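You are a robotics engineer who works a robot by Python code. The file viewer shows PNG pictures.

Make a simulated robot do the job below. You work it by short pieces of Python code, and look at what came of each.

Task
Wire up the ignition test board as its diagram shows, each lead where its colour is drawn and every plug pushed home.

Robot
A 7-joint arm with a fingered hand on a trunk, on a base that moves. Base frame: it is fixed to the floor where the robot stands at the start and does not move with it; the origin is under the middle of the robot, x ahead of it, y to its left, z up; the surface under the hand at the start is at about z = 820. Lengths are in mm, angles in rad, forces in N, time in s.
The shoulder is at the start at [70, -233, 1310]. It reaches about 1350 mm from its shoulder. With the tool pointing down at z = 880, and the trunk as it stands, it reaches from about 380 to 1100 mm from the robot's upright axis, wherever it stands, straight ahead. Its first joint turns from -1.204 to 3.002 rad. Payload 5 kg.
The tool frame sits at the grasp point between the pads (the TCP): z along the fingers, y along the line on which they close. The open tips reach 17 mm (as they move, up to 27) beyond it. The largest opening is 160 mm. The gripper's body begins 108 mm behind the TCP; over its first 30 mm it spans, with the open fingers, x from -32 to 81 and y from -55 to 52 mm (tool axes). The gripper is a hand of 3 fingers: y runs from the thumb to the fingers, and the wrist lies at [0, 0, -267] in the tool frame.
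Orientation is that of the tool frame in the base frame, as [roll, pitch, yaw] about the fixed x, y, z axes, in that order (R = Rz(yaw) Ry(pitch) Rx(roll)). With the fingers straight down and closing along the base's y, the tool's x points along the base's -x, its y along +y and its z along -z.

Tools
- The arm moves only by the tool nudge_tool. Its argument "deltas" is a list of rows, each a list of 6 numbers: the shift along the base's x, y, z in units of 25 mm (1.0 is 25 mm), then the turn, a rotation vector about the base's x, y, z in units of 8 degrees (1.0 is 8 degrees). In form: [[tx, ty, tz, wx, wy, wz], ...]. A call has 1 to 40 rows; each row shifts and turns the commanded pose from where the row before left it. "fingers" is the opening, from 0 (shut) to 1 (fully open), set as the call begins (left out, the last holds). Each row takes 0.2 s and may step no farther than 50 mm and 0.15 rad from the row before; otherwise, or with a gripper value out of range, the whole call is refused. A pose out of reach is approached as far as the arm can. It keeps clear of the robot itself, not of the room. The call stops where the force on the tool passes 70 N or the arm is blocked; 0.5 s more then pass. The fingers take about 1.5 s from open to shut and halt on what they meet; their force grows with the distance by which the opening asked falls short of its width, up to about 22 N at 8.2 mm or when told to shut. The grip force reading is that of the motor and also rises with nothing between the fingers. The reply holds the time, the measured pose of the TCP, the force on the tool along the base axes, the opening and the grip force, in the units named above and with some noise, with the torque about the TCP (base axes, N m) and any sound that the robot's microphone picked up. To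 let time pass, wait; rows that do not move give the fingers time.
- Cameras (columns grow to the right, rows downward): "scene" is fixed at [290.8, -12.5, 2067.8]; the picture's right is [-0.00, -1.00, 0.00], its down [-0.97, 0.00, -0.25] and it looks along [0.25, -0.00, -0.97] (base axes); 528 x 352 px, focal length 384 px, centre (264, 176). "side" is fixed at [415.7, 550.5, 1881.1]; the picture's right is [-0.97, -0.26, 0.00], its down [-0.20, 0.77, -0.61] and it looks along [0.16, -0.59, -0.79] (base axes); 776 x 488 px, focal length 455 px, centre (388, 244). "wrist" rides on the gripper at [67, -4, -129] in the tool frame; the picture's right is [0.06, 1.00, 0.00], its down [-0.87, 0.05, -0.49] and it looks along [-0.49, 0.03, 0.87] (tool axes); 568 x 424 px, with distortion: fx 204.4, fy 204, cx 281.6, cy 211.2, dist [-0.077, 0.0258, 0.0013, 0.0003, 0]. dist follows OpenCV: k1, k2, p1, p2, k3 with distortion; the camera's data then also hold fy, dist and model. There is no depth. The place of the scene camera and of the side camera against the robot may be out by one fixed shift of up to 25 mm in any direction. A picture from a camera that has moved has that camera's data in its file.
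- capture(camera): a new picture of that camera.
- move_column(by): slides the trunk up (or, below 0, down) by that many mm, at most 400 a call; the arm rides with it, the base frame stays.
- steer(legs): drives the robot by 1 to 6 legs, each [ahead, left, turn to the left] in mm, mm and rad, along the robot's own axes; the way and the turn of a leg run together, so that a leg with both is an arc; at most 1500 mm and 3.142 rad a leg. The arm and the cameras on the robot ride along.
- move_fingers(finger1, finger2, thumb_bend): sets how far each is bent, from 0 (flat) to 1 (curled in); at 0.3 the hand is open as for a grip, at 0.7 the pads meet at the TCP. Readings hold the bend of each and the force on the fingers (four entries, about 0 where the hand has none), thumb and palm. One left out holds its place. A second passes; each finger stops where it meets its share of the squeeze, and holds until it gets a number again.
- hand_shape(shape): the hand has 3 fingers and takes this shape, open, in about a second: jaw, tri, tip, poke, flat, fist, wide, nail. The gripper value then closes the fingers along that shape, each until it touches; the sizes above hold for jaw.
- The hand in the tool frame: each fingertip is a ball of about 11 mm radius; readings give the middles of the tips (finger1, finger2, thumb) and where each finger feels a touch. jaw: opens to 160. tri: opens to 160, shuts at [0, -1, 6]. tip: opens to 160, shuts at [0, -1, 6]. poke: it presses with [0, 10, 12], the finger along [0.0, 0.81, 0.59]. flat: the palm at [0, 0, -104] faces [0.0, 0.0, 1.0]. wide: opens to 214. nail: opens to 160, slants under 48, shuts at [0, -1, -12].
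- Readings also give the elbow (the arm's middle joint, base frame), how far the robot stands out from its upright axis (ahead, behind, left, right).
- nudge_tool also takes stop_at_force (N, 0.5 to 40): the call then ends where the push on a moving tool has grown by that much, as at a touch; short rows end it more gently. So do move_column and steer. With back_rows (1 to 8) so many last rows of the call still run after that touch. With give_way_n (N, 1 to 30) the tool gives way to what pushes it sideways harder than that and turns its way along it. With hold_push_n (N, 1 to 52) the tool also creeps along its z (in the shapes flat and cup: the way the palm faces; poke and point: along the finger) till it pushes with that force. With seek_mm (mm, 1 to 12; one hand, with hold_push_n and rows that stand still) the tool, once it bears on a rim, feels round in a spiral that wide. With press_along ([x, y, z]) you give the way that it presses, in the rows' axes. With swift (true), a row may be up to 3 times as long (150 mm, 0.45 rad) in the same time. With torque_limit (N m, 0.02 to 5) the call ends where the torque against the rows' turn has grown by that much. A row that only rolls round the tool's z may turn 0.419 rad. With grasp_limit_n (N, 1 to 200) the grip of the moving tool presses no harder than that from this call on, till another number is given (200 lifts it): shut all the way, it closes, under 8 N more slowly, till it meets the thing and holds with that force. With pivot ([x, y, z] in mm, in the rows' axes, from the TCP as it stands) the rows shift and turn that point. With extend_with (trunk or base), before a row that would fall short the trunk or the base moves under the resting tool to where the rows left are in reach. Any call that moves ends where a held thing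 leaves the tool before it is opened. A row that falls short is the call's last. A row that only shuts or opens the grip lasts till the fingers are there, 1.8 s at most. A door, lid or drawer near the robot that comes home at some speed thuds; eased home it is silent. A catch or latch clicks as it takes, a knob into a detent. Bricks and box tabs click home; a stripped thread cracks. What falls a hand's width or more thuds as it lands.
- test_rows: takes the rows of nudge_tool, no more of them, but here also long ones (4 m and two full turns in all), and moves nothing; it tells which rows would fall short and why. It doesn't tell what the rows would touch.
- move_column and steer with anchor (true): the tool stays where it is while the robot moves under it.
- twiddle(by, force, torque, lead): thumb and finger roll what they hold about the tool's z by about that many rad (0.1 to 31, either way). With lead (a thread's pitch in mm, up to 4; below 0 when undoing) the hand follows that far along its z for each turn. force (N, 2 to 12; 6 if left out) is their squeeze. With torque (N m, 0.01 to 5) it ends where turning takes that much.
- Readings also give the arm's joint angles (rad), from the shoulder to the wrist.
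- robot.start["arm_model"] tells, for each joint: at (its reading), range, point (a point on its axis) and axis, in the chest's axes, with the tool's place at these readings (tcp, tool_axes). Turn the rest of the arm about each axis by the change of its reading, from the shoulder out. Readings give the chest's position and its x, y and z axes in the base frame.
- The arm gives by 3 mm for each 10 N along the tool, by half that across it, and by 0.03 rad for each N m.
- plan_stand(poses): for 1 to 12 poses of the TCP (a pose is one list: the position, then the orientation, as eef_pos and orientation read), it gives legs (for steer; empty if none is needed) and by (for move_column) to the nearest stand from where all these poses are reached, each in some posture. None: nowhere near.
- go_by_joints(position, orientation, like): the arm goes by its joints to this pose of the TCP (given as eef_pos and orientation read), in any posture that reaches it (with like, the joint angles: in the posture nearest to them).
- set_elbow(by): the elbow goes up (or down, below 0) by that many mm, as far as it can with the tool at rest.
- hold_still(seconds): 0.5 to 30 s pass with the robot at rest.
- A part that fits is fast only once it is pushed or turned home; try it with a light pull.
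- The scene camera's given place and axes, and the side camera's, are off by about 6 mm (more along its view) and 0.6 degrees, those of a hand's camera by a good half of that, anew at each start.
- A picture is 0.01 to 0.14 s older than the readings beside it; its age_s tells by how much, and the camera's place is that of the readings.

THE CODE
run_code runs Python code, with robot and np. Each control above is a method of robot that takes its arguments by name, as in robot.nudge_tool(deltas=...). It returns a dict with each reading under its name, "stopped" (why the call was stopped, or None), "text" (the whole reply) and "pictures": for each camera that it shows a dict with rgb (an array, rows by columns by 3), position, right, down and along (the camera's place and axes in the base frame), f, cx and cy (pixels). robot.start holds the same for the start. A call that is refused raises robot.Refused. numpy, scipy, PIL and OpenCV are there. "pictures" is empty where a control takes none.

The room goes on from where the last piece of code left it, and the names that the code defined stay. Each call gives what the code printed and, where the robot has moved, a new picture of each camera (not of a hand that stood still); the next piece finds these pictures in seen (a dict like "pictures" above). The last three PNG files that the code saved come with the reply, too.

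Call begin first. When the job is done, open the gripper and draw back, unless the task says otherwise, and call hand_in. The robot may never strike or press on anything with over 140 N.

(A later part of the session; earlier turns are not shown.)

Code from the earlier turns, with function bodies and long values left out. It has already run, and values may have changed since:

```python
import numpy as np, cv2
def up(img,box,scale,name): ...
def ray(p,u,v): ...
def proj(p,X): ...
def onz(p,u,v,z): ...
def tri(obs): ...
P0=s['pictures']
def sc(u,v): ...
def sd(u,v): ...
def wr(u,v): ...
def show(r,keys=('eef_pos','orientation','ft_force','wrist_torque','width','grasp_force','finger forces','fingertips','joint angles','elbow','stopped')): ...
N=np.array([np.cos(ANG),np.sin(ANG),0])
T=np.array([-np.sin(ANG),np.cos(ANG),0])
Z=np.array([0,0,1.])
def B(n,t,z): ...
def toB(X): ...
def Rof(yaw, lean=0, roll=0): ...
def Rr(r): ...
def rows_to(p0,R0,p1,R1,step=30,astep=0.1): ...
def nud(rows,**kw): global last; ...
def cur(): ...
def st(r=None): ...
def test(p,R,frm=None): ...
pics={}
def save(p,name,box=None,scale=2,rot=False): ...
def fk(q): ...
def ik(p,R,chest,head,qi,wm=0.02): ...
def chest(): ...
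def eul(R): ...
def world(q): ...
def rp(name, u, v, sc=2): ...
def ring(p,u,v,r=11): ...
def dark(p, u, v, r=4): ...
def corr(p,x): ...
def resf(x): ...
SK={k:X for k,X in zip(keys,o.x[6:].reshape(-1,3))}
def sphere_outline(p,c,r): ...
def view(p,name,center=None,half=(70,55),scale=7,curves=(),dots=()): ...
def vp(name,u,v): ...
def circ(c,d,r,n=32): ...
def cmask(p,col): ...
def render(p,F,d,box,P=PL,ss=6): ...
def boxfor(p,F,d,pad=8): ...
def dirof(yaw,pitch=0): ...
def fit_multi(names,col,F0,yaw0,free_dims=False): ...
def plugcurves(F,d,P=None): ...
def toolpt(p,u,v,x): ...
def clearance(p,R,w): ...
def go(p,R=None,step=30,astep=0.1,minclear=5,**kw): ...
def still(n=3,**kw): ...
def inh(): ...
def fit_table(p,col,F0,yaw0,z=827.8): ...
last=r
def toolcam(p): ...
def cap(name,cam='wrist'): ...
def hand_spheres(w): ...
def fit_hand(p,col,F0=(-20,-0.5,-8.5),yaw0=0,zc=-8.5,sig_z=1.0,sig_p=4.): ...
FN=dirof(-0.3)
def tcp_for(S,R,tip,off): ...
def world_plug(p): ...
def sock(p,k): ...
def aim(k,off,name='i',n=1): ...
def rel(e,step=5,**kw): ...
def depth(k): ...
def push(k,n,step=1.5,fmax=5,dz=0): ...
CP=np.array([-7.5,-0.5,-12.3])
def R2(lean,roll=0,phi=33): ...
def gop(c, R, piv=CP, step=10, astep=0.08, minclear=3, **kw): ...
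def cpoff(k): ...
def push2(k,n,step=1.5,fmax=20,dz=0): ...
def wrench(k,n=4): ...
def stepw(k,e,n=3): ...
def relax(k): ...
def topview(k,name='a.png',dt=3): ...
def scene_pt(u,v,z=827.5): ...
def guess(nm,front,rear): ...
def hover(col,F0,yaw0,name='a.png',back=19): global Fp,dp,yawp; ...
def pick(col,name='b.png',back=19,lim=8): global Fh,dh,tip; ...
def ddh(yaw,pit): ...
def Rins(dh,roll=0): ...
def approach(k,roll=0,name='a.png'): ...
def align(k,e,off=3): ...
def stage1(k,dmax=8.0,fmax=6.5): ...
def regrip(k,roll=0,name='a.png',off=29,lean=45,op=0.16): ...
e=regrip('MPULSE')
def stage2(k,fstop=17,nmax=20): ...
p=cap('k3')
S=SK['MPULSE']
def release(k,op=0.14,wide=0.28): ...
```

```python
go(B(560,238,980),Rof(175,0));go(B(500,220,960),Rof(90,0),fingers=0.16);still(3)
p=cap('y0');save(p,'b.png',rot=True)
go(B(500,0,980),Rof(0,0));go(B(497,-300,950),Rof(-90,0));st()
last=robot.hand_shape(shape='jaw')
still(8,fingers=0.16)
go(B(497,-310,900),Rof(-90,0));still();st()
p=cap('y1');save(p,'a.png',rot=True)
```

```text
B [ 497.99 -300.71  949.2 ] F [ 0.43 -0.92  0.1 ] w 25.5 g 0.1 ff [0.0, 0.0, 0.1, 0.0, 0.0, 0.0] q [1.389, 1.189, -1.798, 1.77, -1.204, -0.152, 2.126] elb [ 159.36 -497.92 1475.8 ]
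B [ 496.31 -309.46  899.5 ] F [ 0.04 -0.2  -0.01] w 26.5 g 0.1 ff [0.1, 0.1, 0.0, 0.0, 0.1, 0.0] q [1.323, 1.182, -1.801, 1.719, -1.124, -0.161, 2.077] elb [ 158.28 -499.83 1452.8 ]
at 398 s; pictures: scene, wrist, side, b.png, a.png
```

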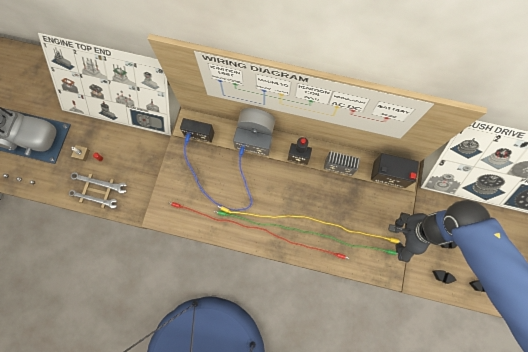

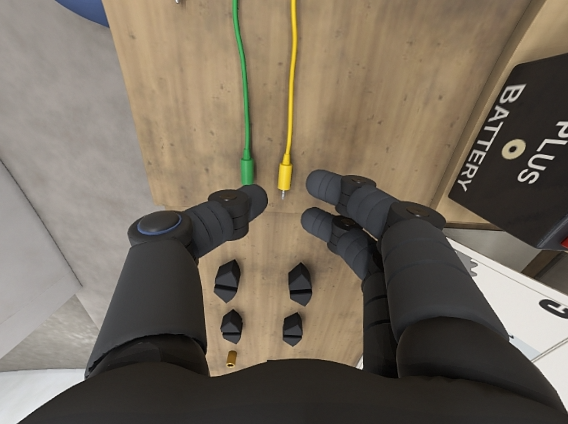

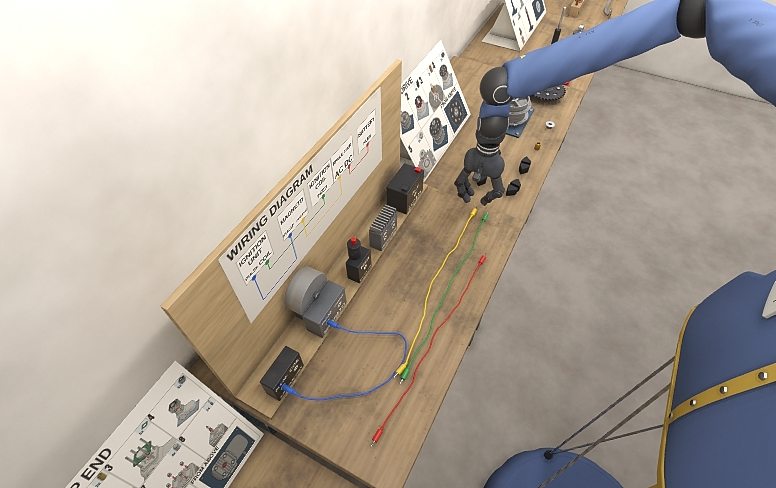

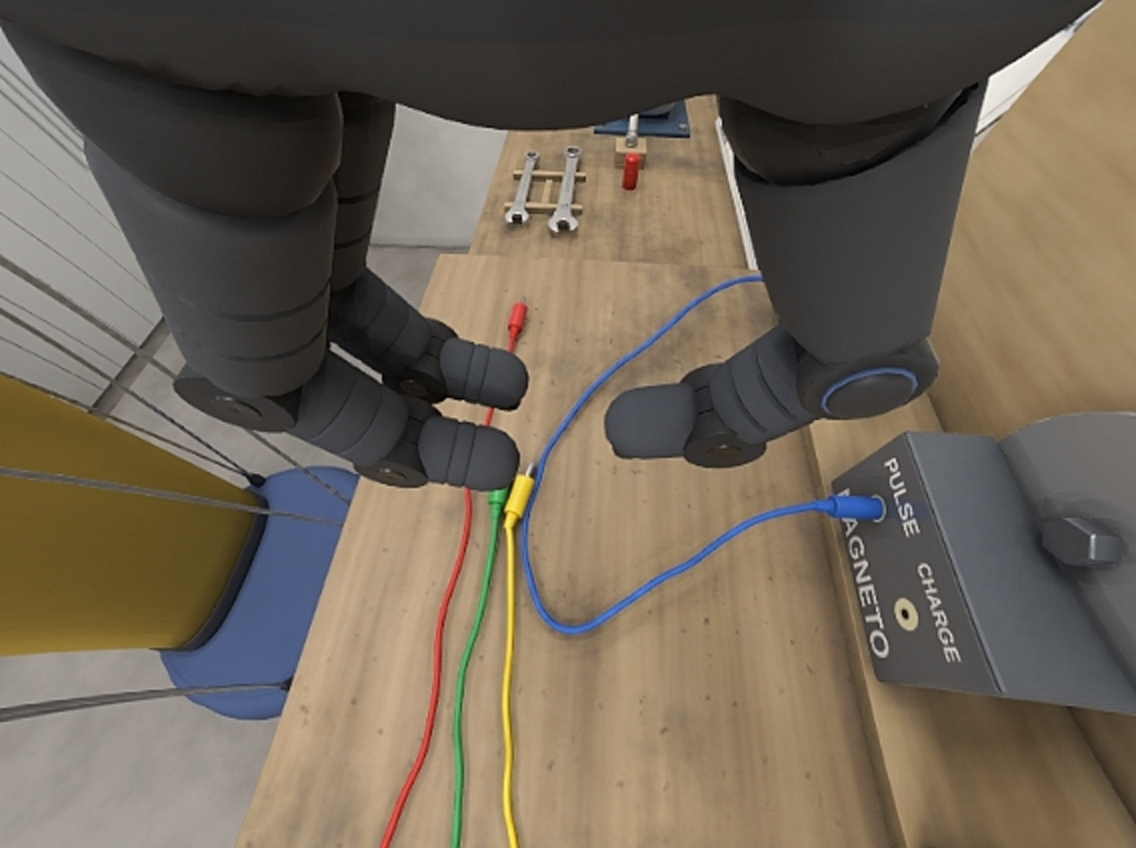

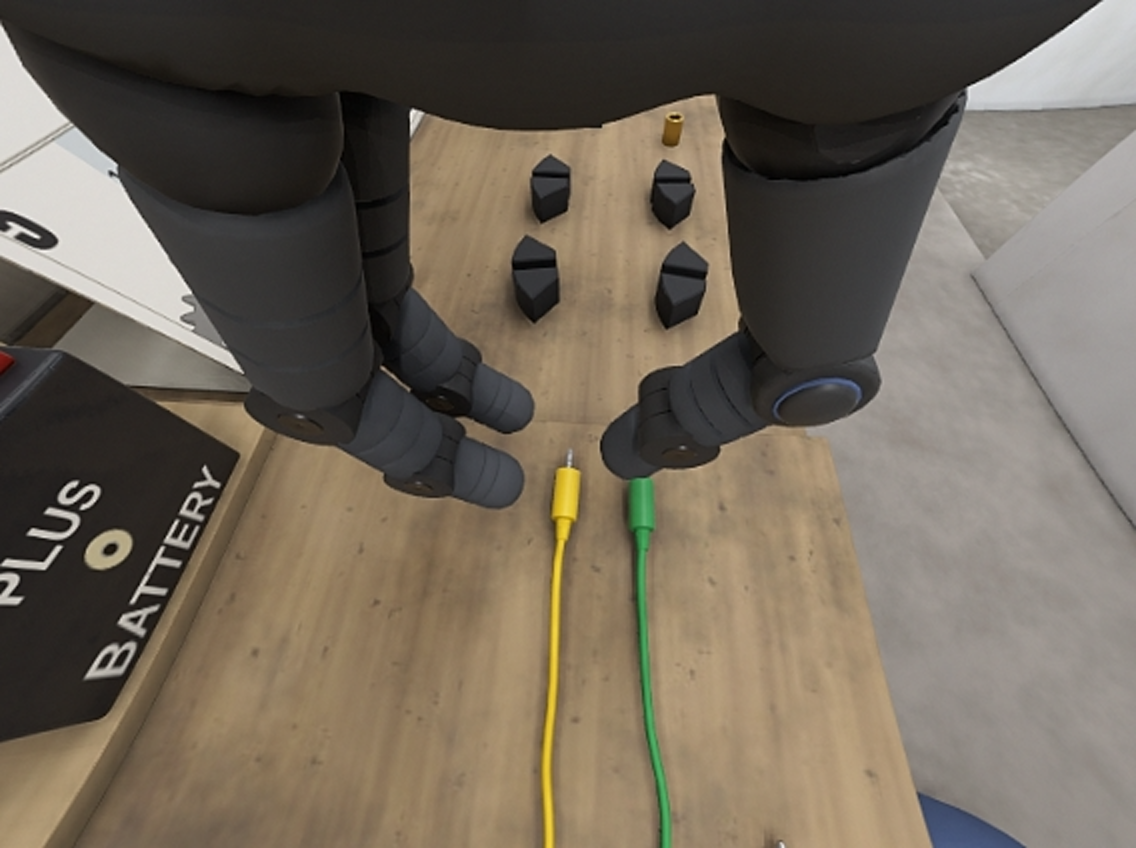

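```python
F0,y0=guess('y1',(567,470),(564,518))
Fp,yawp=fit_table(pics['y1'],'yellow',F0,y0);dp=dirof(yawp);print(toB(Fp),yawp)
Fg,yg=fit_table(pics['y1'],'green',*guess('y1',(639,476),(642,528)));print(toB(Fg),yg)
# step height and things on the next bench
print('rubber',tri([rp('y1',535,237),rp('r1',621,146)]),)
for a in[(423,188),(528,213)]:print('poster',toB(onz(P0['scene'],*a,760)))
tg=Fp-15*dp+1.0*N;tg[2]=865
go(tg,Rof(yawp),step=15,fingers=0.125);still(4);st();inh()
p=cap('y2');view(p,'a.png',center=(288,190),curves=plugcurves(Fp,dp)+[circ(p['tcp']+p['R']@np.array(t)+[0,0,-27],Z,12) for t in p['tips']])
```

```text
[ 495.83 -326.6   827.8 ] -92.0514459803789
[ 456.96 -324.6   827.8 ] -90.98194789020546
rubber (array([ 395.7 , -634.61,  824.97]), [0.7, 0.7])
poster [ 701.29 -412.89  760.  ]
poster [ 698.73 -774.76  760.  ]
B [ 497.53 -312.35  866.9 ] F [ 0.08 -0.16 -0.04] w 21.0 g 0.1 ff [0.0, 0.0, 0.0, 0.0, 0.1, 0.0] q [1.295, 1.161, -1.812, 1.684, -1.091, -0.168, 2.098] elb [ 168.57 -494.34 1429.6 ]
{'width': 21.0, 'grasp_force': 0.1, 'finger forces': [0.0, 0.0, 0.0, 0.0, 0.1, 0.0], 'fingertips': [[15.3, 20.8, 6.1], [-15.5, 21.0, 5.2], [0.1, -22.5, 5.2]], 'touch': None, 'ft_force': [0.2, 0.4, -0.6]}
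at 400 s; pictures: scene, wrist, side, a.png
```

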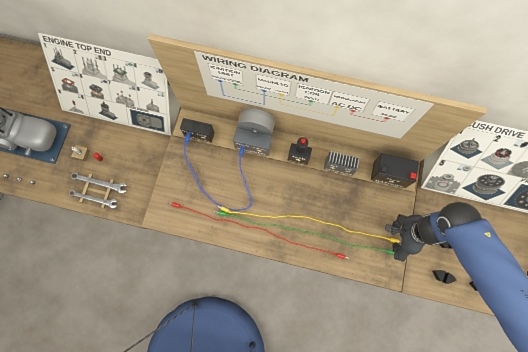

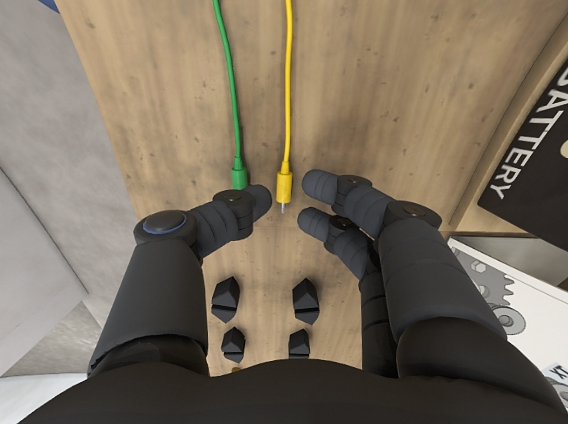

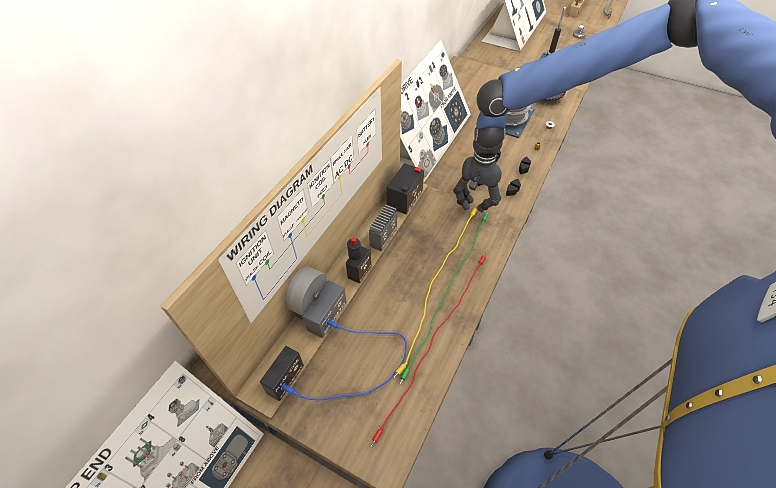

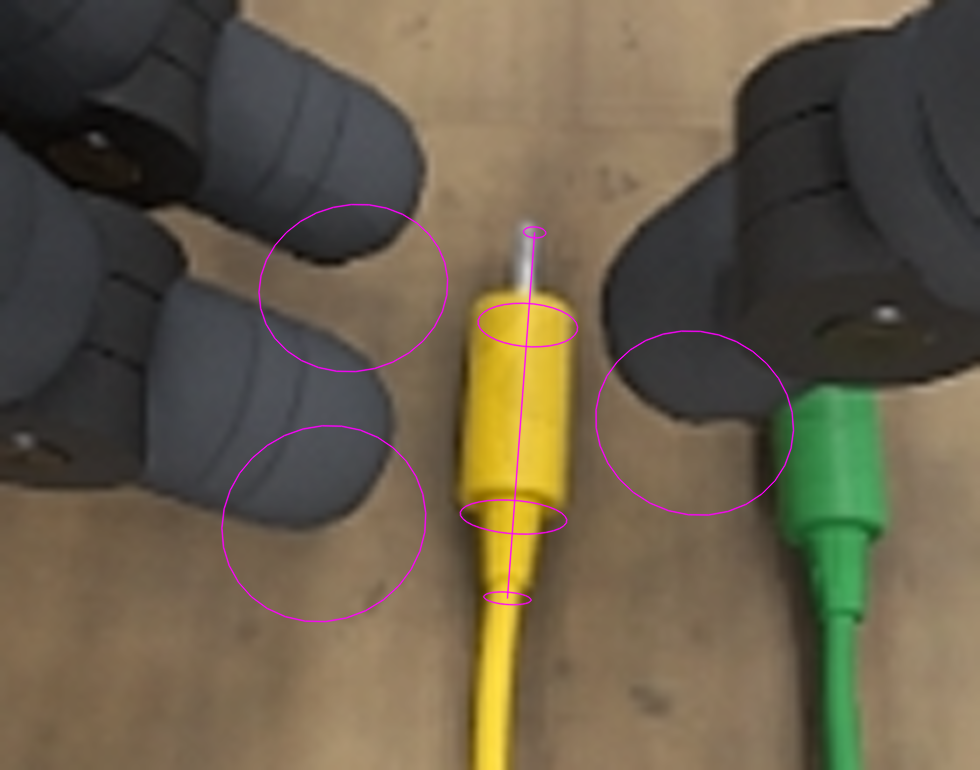

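```python
rel(1.5*N+2*T)
rel(-18*Z,step=6,stop_at_force=3);st()
r=nud([[0,0,-1.5/25,0,0,0]]*9,stop_at_force=3);st();inh()
rel(0.8*Z)
still(6,fingers=0,grasp_limit_n=6);inh()
p=cap('y3');view(p,'a.png',center=(288,200))
go(cur()[0]+B(55,0,1.0),Rof(-82),step=6,astep=0.03,stop_at_force=6);st();inh()
still(5,fingers=0.18)
rel(60*Z,step=15);st()
p=cap('y4');save(p,'b.png',rot=True)
```

```text
B [ 498.24 -311.05  847.3 ] F [ 0.46 -0.2   0.1 ] w 21.0 g 0.0 ff [0.1, 0.0, 0.0, 0.0, 0.1, 0.0] q [1.269, 1.145, -1.812, 1.662, -1.068, -0.173, 2.089] elb [ 173.15 -487.77 1423.9 ]
STOPPED: stopped in row 9: the force on the tool changed by as much as was asked; the commanded pose now lies on the row's line, as far along as the tool got
B [ 497.61 -310.99  837.6 ] F [-0.19  0.78  0.3 ] w 21.4 g 0.1 ff [0.0, 0.0, 0.1, 0.1, 0.1, 0.1] q [1.255, 1.138, -1.812, 1.649, -1.052, -0.175, 2.08] elb [ 173.56 -487.36 1420.  ]
{'width': 21.4, 'grasp_force': 0.1, 'finger forces': [0.0, 0.0, 0.1, 0.1, 0.1, 0.1], 'fingertips': [[15.3, 20.8, 6.1], [-15.5, 21.0, 5.2], [0.1, -22.5, 5.2]], 'touch': None, 'ft_force': [0.0, 0.8, 0.3]}
{'width': 4.9, 'grasp_force': 5.1, 'finger forces': [1.4, 2.0, 0.0, 0.1, 3.9, 0.0], 'fingertips': [[14.7, 13.2, 5.5], [-15.1, 14.4, 7.0], [-0.4, -12.9, 4.5]], 'touch': [[13.3, 5.4, 11.2], [-14.7, 6.1, 10.0], [-1.4, -4.1, 9.3]], 'ft_force': [-0.6, 0.3, 1.2]}
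STOPPED: stopped in row 9: the force on the tool changed by as much as was asked; the commanded pose now lies on the row's line, as far along as the tool got
B [ 537.84 -309.22  841.5 ] F [0.41 0.41 4.1 ] w 4.5 g 5.2 ff [1.1, 1.3, 0.1, 0.0, 2.8, 0.1] q [1.269, 1.084, -1.801, 1.564, -1.073, -0.14, 1.939] elb [ 205.46 -470.42 1413.6 ]
{'width': 4.5, 'grasp_force': 5.2, 'finger forces': [1.1, 1.3, 0.1, 0.0, 2.8, 0.1], 'fingertips': [[14.6, 10.4, 5.7], [-15.1, 11.0, 5.1], [0.1, -10.1, 2.6]], 'touch': [[14.9, 4.6, 12.4], [-13.7, 4.5, 10.8], [-0.3, -3.2, 10.8]], 'ft_force': [0.5, 0.3, 4.1]}
B [ 535.84 -309.91  900.3 ] F [ 0.24 -0.15 -0.3 ] w 27.7 g 0.0 ff [0.1, 0.1, 0.0, 0.0, 0.0, 0.0] q [1.325, 1.129, -1.759, 1.641, -1.166, -0.141, 1.957] elb [ 186.74 -482.29 1436.2 ]
at 413 s; pictures: scene, wrist, side, a.png, b.png
```

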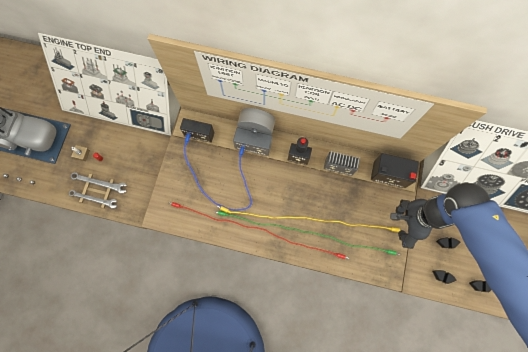

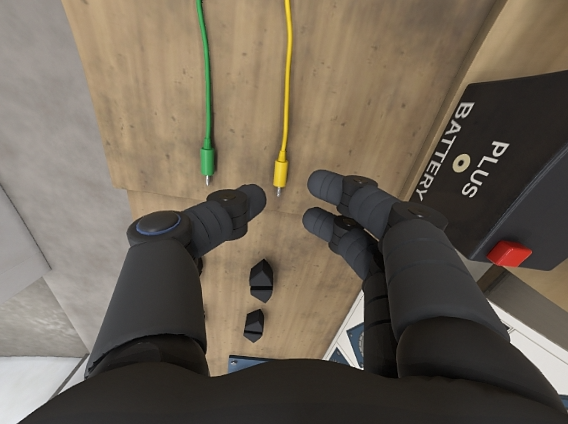

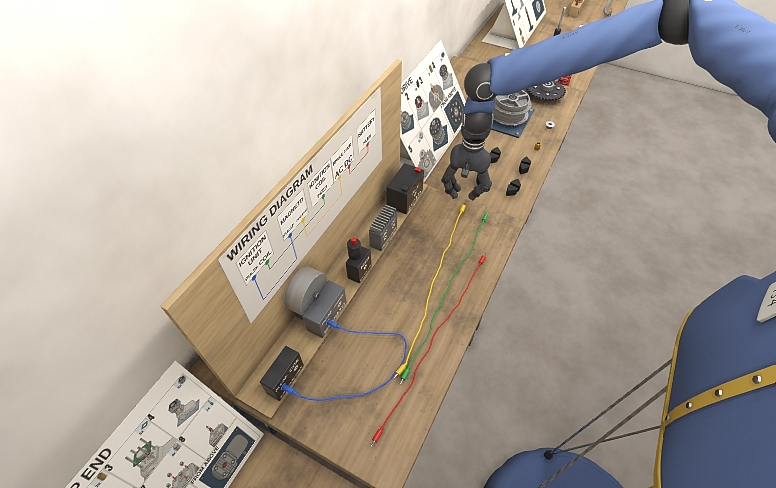

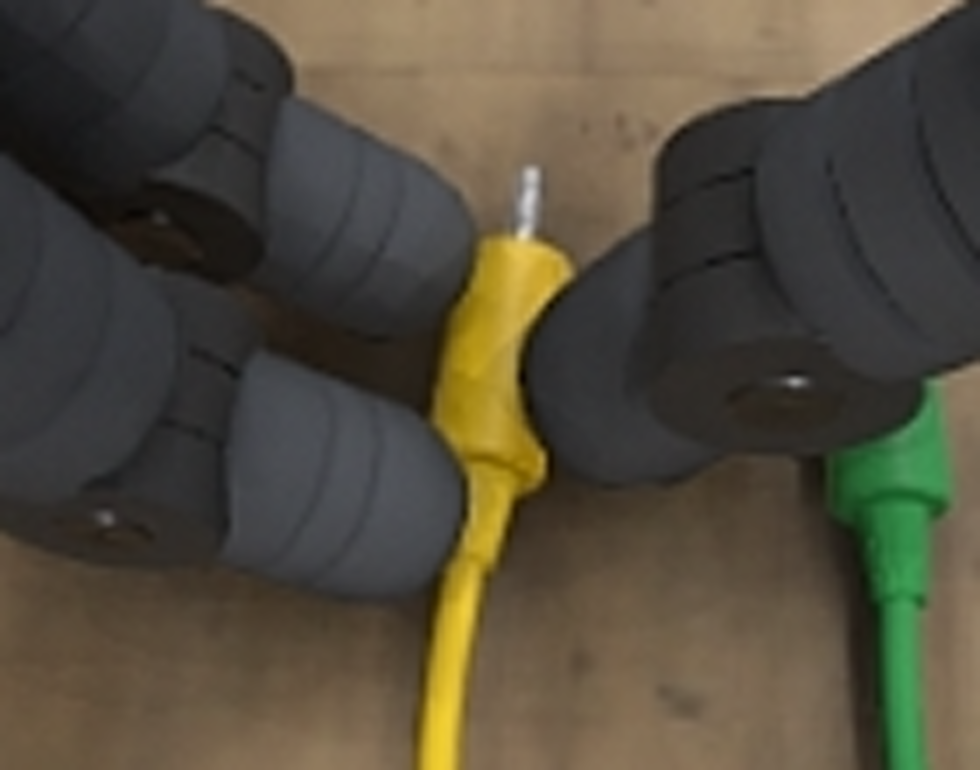

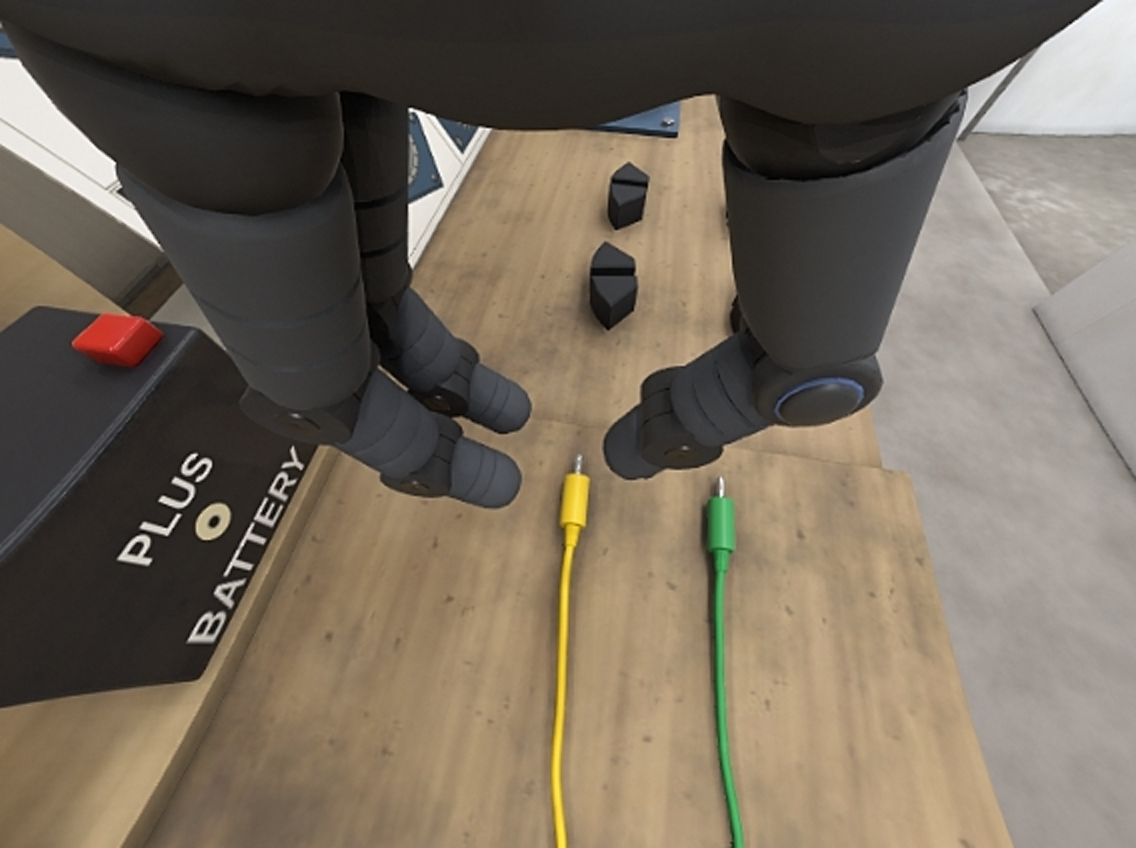

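```python
F0,y0=guess('y4',(577,475),(573,524))
go(B(520,-310,950))
last=robot.hand_shape(shape='nail');still(8,fingers=0.16)
go(B(532,-310,900),Rof(y0));still(2)
hover('yellow',F0,y0)
pick('yellow',lim=10,back=19.5)
```

```text
far [ 534.06 -324.24  827.8 ] -87.18234854045757
near [ 533.27 -325.1   827.8 ] -87.47367136450688
B [ 530.9  -304.84  843.8 ] F [-0.14 -0.28 -0.12] w 25.1 g 0.1 ff [0.0, 0.0, 0.0, 0.0, 0.0, 0.1] q [1.25, 1.094, -1.773, 1.592, -1.082, -0.166, 1.995] elb [ 197.8  -473.63 1413.5 ]
B [ 534.91 -304.37  829.5 ] F [-0.24  0.15  0.7 ] w 25.1 g 0.1 ff [0.0, 0.0, 0.0, 0.1, 0.1, 0.1] q [1.241, 1.079, -1.794, 1.566, -1.052, -0.161, 1.986] elb [ 203.11 -469.25 1408.6 ]
STOPPED: stopped in row 9: the force on the tool changed by as much as was asked; the commanded pose now lies on the row's line, as far along as the tool got
B [ 533.15 -306.04  818.5 ] F [0.9  0.12 0.2 ] w 25.9 g 0.1 ff [0.1, 0.1, 0.1, 0.0, 0.2, 0.0] q [1.225, 1.07, -1.794, 1.546, -1.038, -0.162, 1.977] elb [ 201.58 -466.33 1403.7 ]
{'width': 5.9, 'grasp_force': 6.5, 'finger forces': [2.2, 3.1, 0.1, 0.1, 6.0, 0.0], 'fingertips': [[15.1, 10.8, -11.9], [-15.0, 13.3, -12.3], [0.3, -16.2, -13.3]], 'touch': [[15.1, 4.8, -9.1], [-15.0, 6.1, -8.7], [0.4, -6.4, -9.9]], 'ft_force': [0.0, 0.4, 2.9]}
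{'width': 4.6, 'grasp_force': 10.2, 'finger forces': [3.0, 4.2, 0.0, 0.0, 8.1, 0.0], 'fingertips': [[15.1, 10.8, -11.9], [-15.2, 11.8, -12.1], [-0.5, -16.3, -13.6]], 'touch': [[14.9, 3.4, -7.5], [-14.9, 4.1, -8.9], [-0.8, -6.2, -10.6]], 'ft_force': [0.0, -0.5, -1.4]}
[-19.09  -1.61  -8.46] (np.float64(-3.1), np.float64(-0.1)) tip [-33.07  -2.36  -8.44]
at 432 s; pictures: scene, wrist, side, a.png, b.png
```

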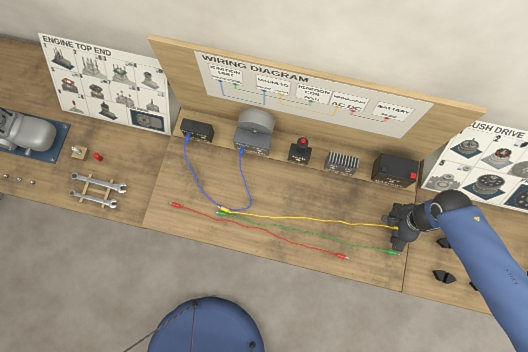

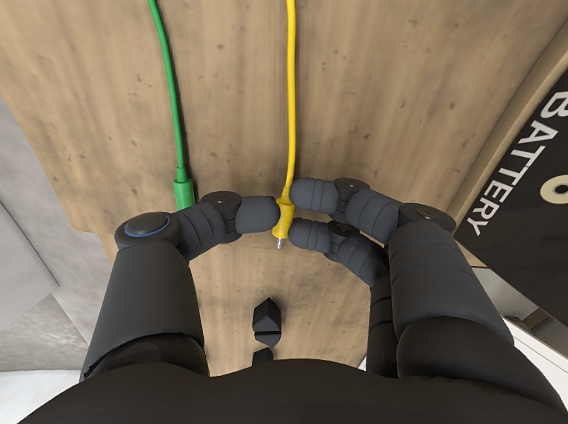

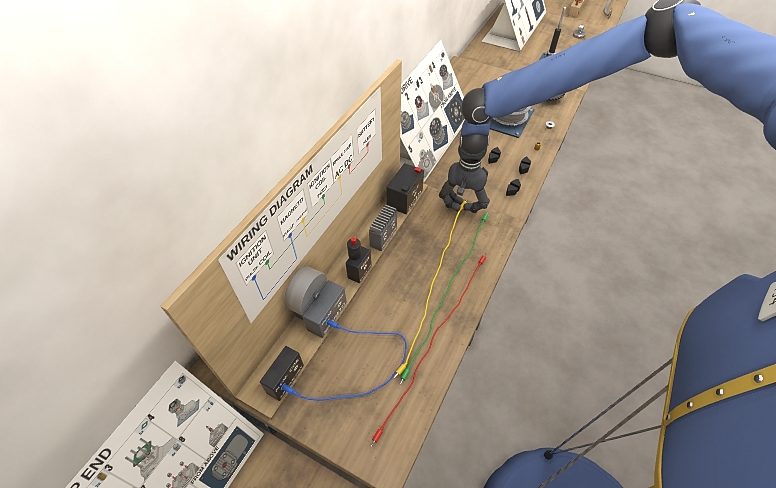

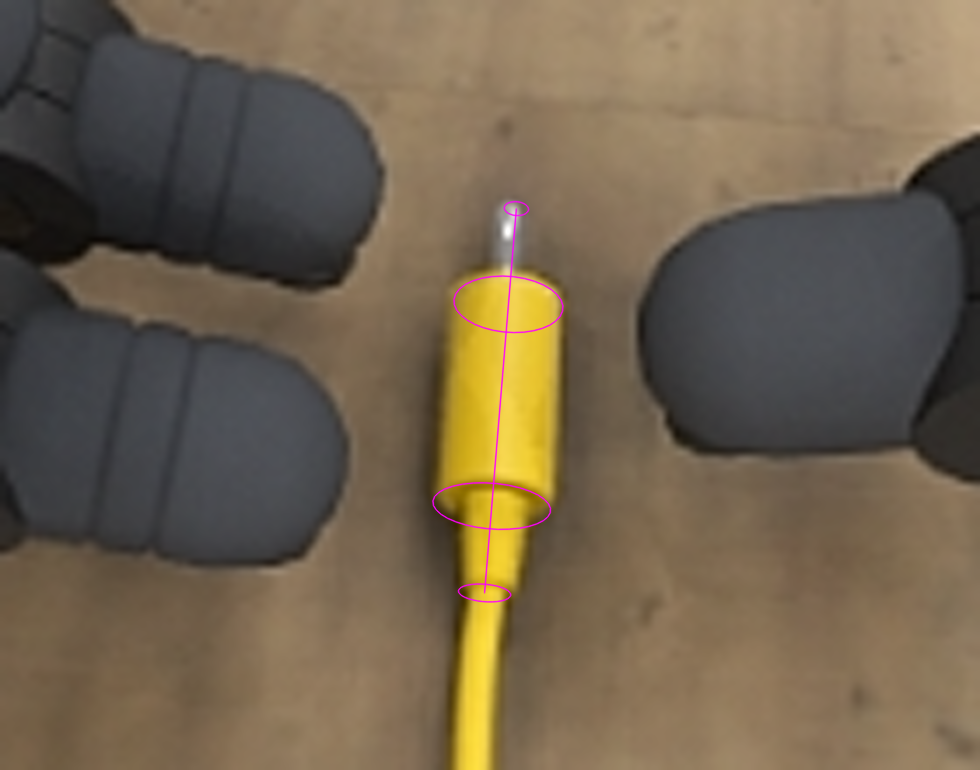

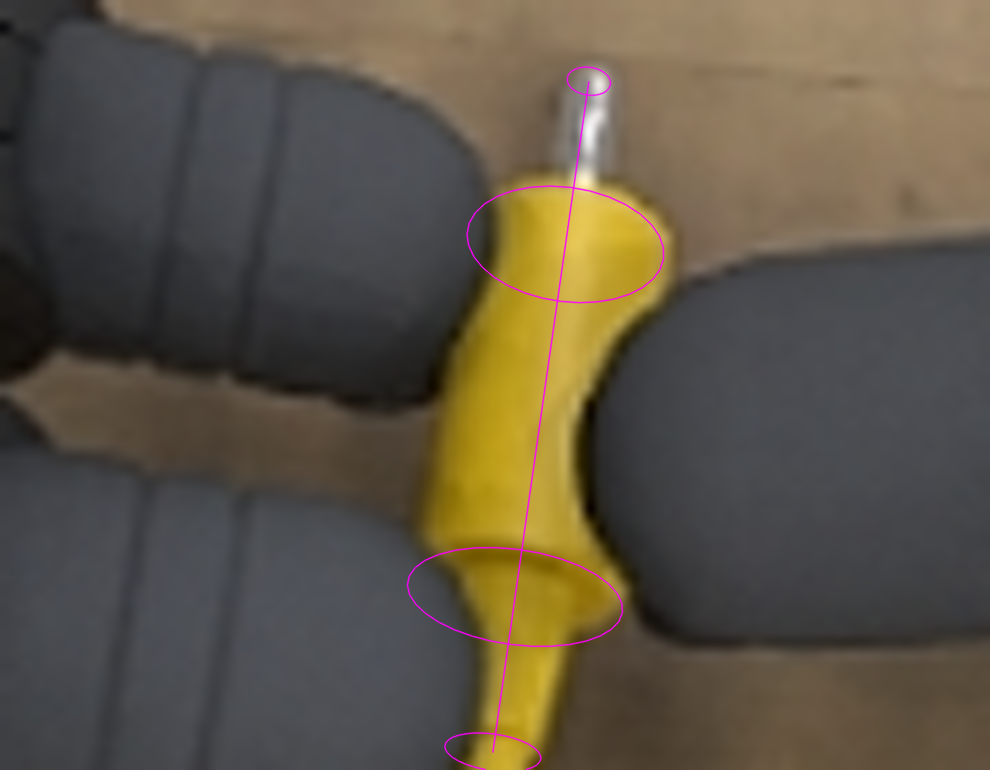

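```python
pics['yh']=pics['h2']
print(test(B(565,-480,865),Rof(-83)))
go(B(560,-400,860),Rof(-83),step=10,stop_at_force=6);st()
go(B(570,-480,865),Rof(-83),step=10,stop_at_force=6);st();inh()
```

```text
every row is in reach
fingertips at the last pose, as now bent (base frame): [[448.0, -587.0, 879.0], [445.0, -617.0, 879.0], [419.0, -599.0, 881.0]]
B [ 558.62 -400.39  861.4 ] F [-0.05  0.19  0.3 ] w 4.9 g 10.2 ff [2.7, 4.2, 0.0, 0.0, 7.4, 0.1] q [1.279, 1.114, -1.775, 1.405, -1.094, -0.052, 1.731] elb [ 190.85 -479.75 1427.1 ]
B [ 571.37 -480.14  865.8 ] F [ 0.78  0.6  -0.7 ] w 4.3 g 9.5 ff [2.6, 4.2, 0.0, 0.1, 7.0, 0.0] q [1.307, 1.121, -1.806, 1.25, -1.084, 0.033, 1.595] elb [ 187.76 -481.84 1432.8 ]
{'width': 4.3, 'grasp_force': 9.5, 'finger forces': [2.6, 4.2, 0.0, 0.1, 7.0, 0.0], 'fingertips': [[15.2, 10.0, -12.0], [-15.2, 11.8, -12.1], [-0.2, -15.1, -14.4]], 'touch': [[13.9, 3.4, -7.0], [-14.7, 4.1, -9.9], [-1.4, -6.7, -10.4]], 'ft_force': [0.9, 0.4, -0.7]}
at 444 s; pictures: scene, wrist, side
```

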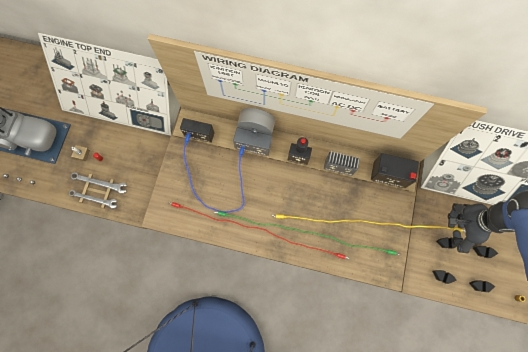

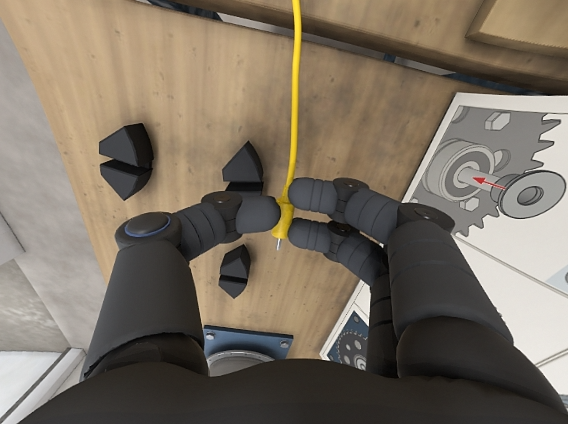

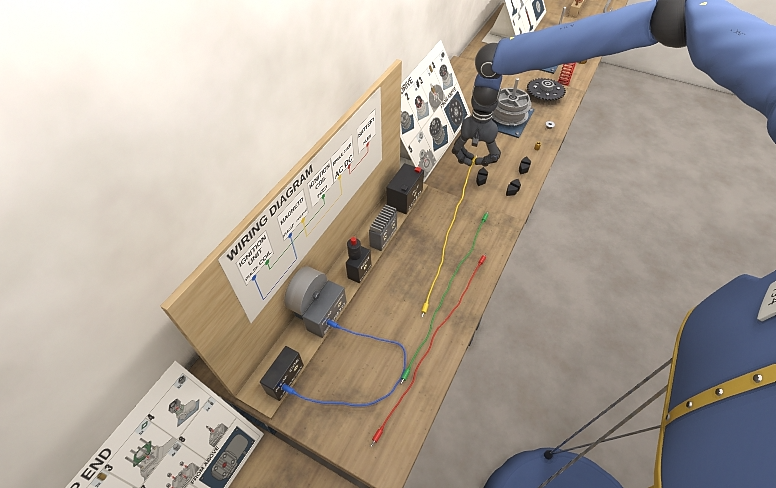

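```python
go(B(570,-380,900),Rof(-55),step=12,astep=0.06,stop_at_force=6)
go(B(595,-250,920),Rof(-10),step=12,astep=0.06,stop_at_force=6);st();inh()
```

```text
B [ 594.01 -250.44  919.2 ] F [-0.36  0.22 -0.3 ] w 4.3 g 10.2 ff [3.5, 4.3, 0.1, 0.0, 7.1, 0.0] q [1.445, 0.995, -1.89, 1.59, -1.14, -0.086, 0.75] elb [ 254.21 -441.56 1463.4 ]
{'width': 4.3, 'grasp_force': 10.2, 'finger forces': [3.5, 4.3, 0.1, 0.0, 7.1, 0.0], 'fingertips': [[15.2, 10.0, -12.0], [-15.2, 11.8, -12.1], [-0.2, -15.1, -14.4]], 'touch': [[13.4, 3.3, -5.5], [-15.1, 3.1, -9.6], [-1.0, -6.5, -10.1]], 'ft_force': [-0.3, 0.3, -0.3]}
at 456 s; pictures: scene, wrist, side
```

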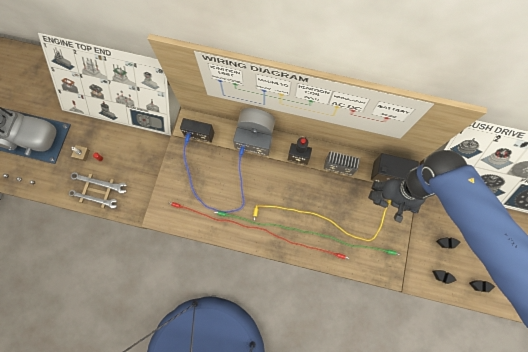

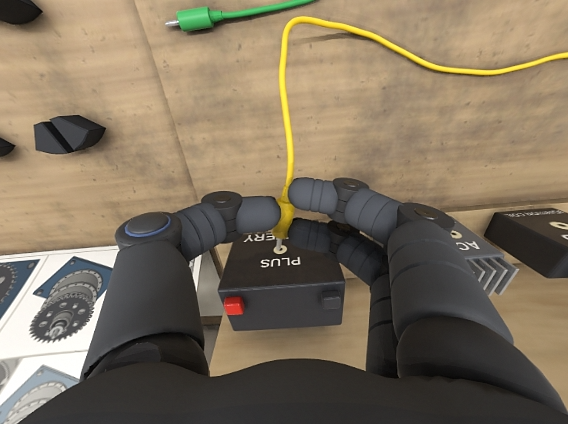

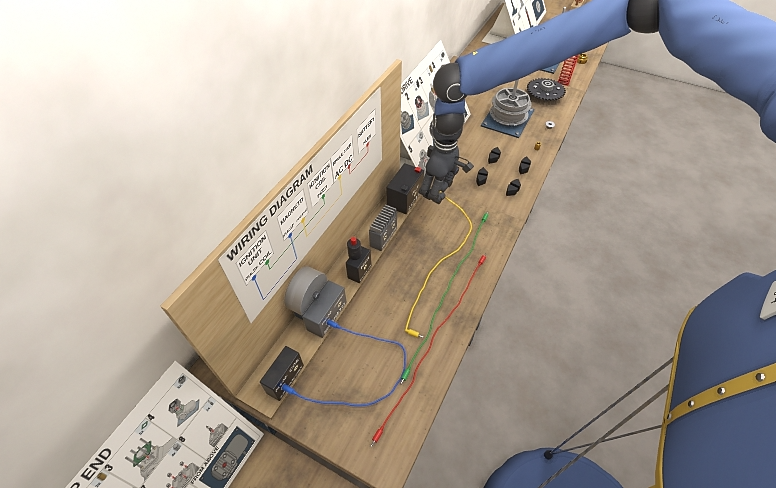

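```python
go(B(580,-380,900),Rof(-50),step=12,astep=0.06,stop_at_force=6);st()
pS=cap('sc1','scene');save(pS,'a.png',box=(160,120,440,290),scale=4)
go(B(575,-315,850),Rof(-35),step=10,astep=0.06,stop_at_force=6);st();inh()
pS=cap('sc2','scene');save(pS,'b.png',box=(160,120,440,290),scale=4)
```

```text
B [ 581.7  -381.07  901.6 ] F [ 0.29 -0.34 -0.2 ] w 4.3 g 10.6 ff [3.7, 4.2, 0.0, 0.0, 7.2, 0.1] q [1.382, 1.098, -1.833, 1.438, -1.133, -0.037, 1.213] elb [ 202.87 -472.91 1452.9 ]
B [ 573.51 -314.11  849.5 ] F [-0.22  0.05 -0.7 ] w 4.3 g 10.3 ff [3.9, 4.2, 0.0, 0.0, 7.2, 0.0] q [1.318, 1.035, -1.85, 1.487, -1.063, -0.096, 1.052] elb [ 229.33 -456.88 1423.2 ]
{'width': 4.3, 'grasp_force': 10.3, 'finger forces': [3.9, 4.2, 0.0, 0.0, 7.2, 0.0], 'fingertips': [[15.2, 10.0, -12.0], [-15.2, 11.8, -12.1], [-0.2, -15.1, -14.4]], 'touch': [[14.2, 2.8, -4.9], [-15.0, 4.3, -9.8], [-0.7, -7.5, -10.3]], 'ft_force': [-0.2, 0.1, -0.7]}
at 469 s; pictures: scene, wrist, side, a.png, b.png
```

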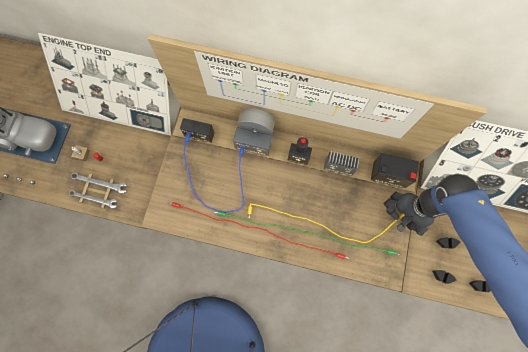

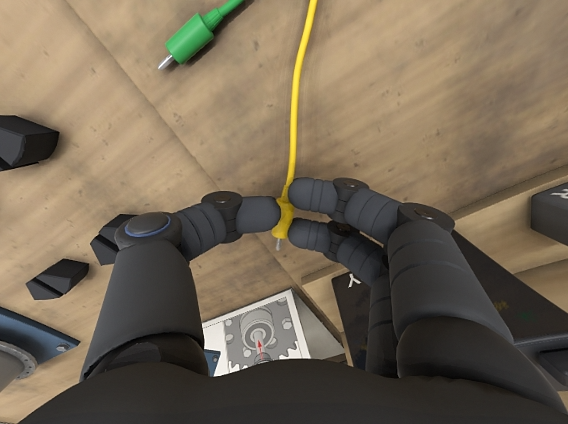

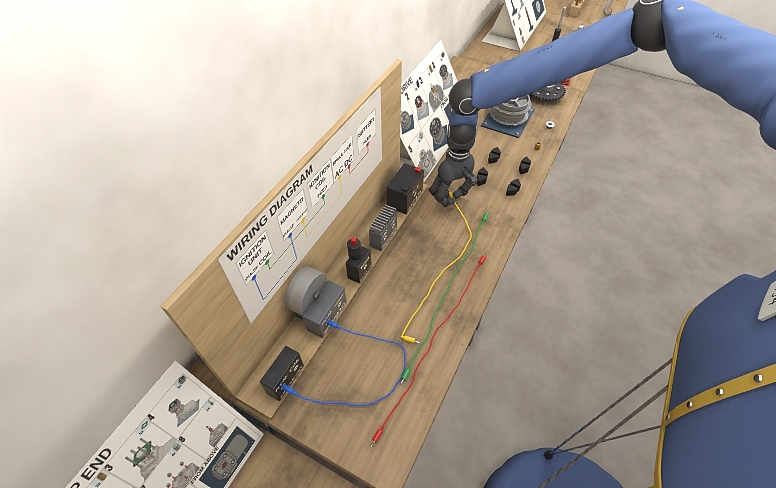

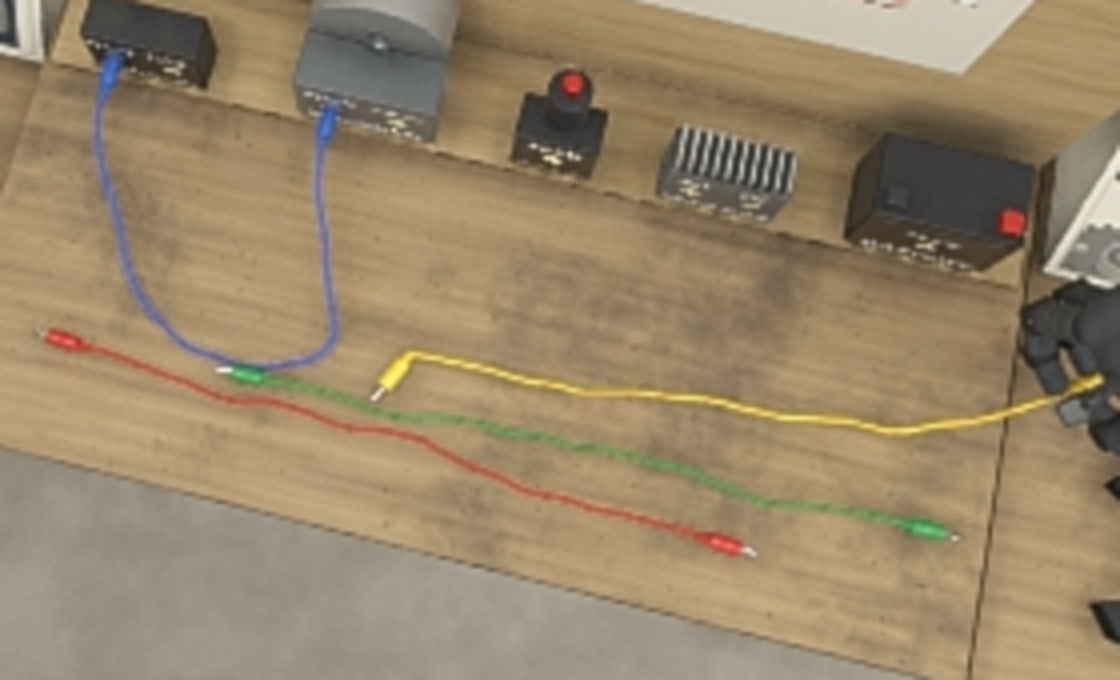

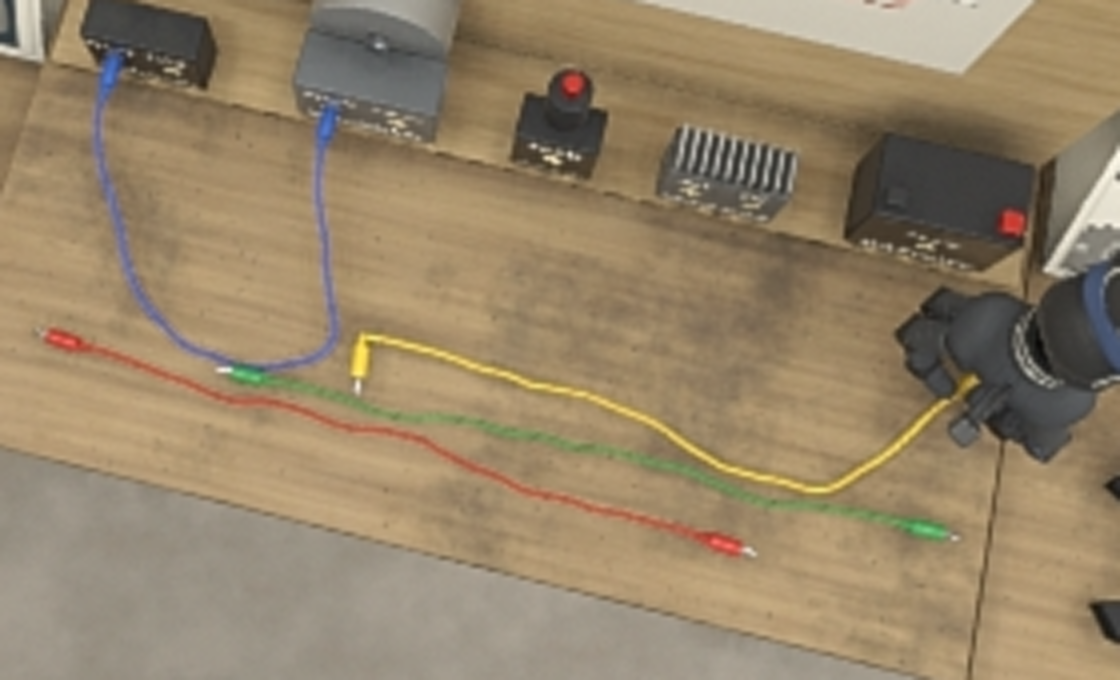

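```python
go(B(575,-400,860),Rof(-60),step=12,astep=0.06,stop_at_force=6)
go(B(590,-470,865),Rof(-70),step=12,astep=0.06,stop_at_force=6);st()
pS=cap('sc1','scene');save(pS,'a.png',box=(160,120,440,290),scale=4)
go(B(605,-440,880),Rof(-5),step=12,astep=0.06,stop_at_force=6)
go(B(612,-325,845),Rof(0),step=10,astep=0.06,stop_at_force=6);st();inh()
pS=cap('sc2','scene');save(pS,'b.png',box=(160,120,440,290),scale=4)
```

```text
B [ 589.28 -470.83  864.9 ] F [-0.15 -0.24  0.2 ] w 4.2 g 9.9 ff [4.2, 3.9, 0.0, 0.0, 7.4, 0.0] q [1.297, 1.086, -1.784, 1.211, -1.094, 0.031, 1.361] elb [ 205.26 -470.88 1425.6 ]
B [ 611.54 -322.75  845.9 ] F [-0.34  0.12  0.3 ] w 4.2 g 9.6 ff [4.1, 4.1, 0.0, 0.0, 7.4, 0.1] q [1.384, 0.963, -1.962, 1.377, -1.016, -0.012, 0.429] elb [ 264.66 -434.58 1433.9 ]
{'width': 4.2, 'grasp_force': 9.6, 'finger forces': [4.1, 4.1, 0.0, 0.0, 7.4, 0.1], 'fingertips': [[15.2, 10.0, -12.0], [-15.2, 11.8, -12.1], [-0.2, -15.1, -14.4]], 'touch': [[14.1, 3.7, -4.7], [-14.9, 4.0, -9.9], [-1.0, -7.0, -9.3]], 'ft_force': [-0.3, 0.2, 0.3]}
at 491 s; pictures: scene, wrist, side, a.png, b.png
```

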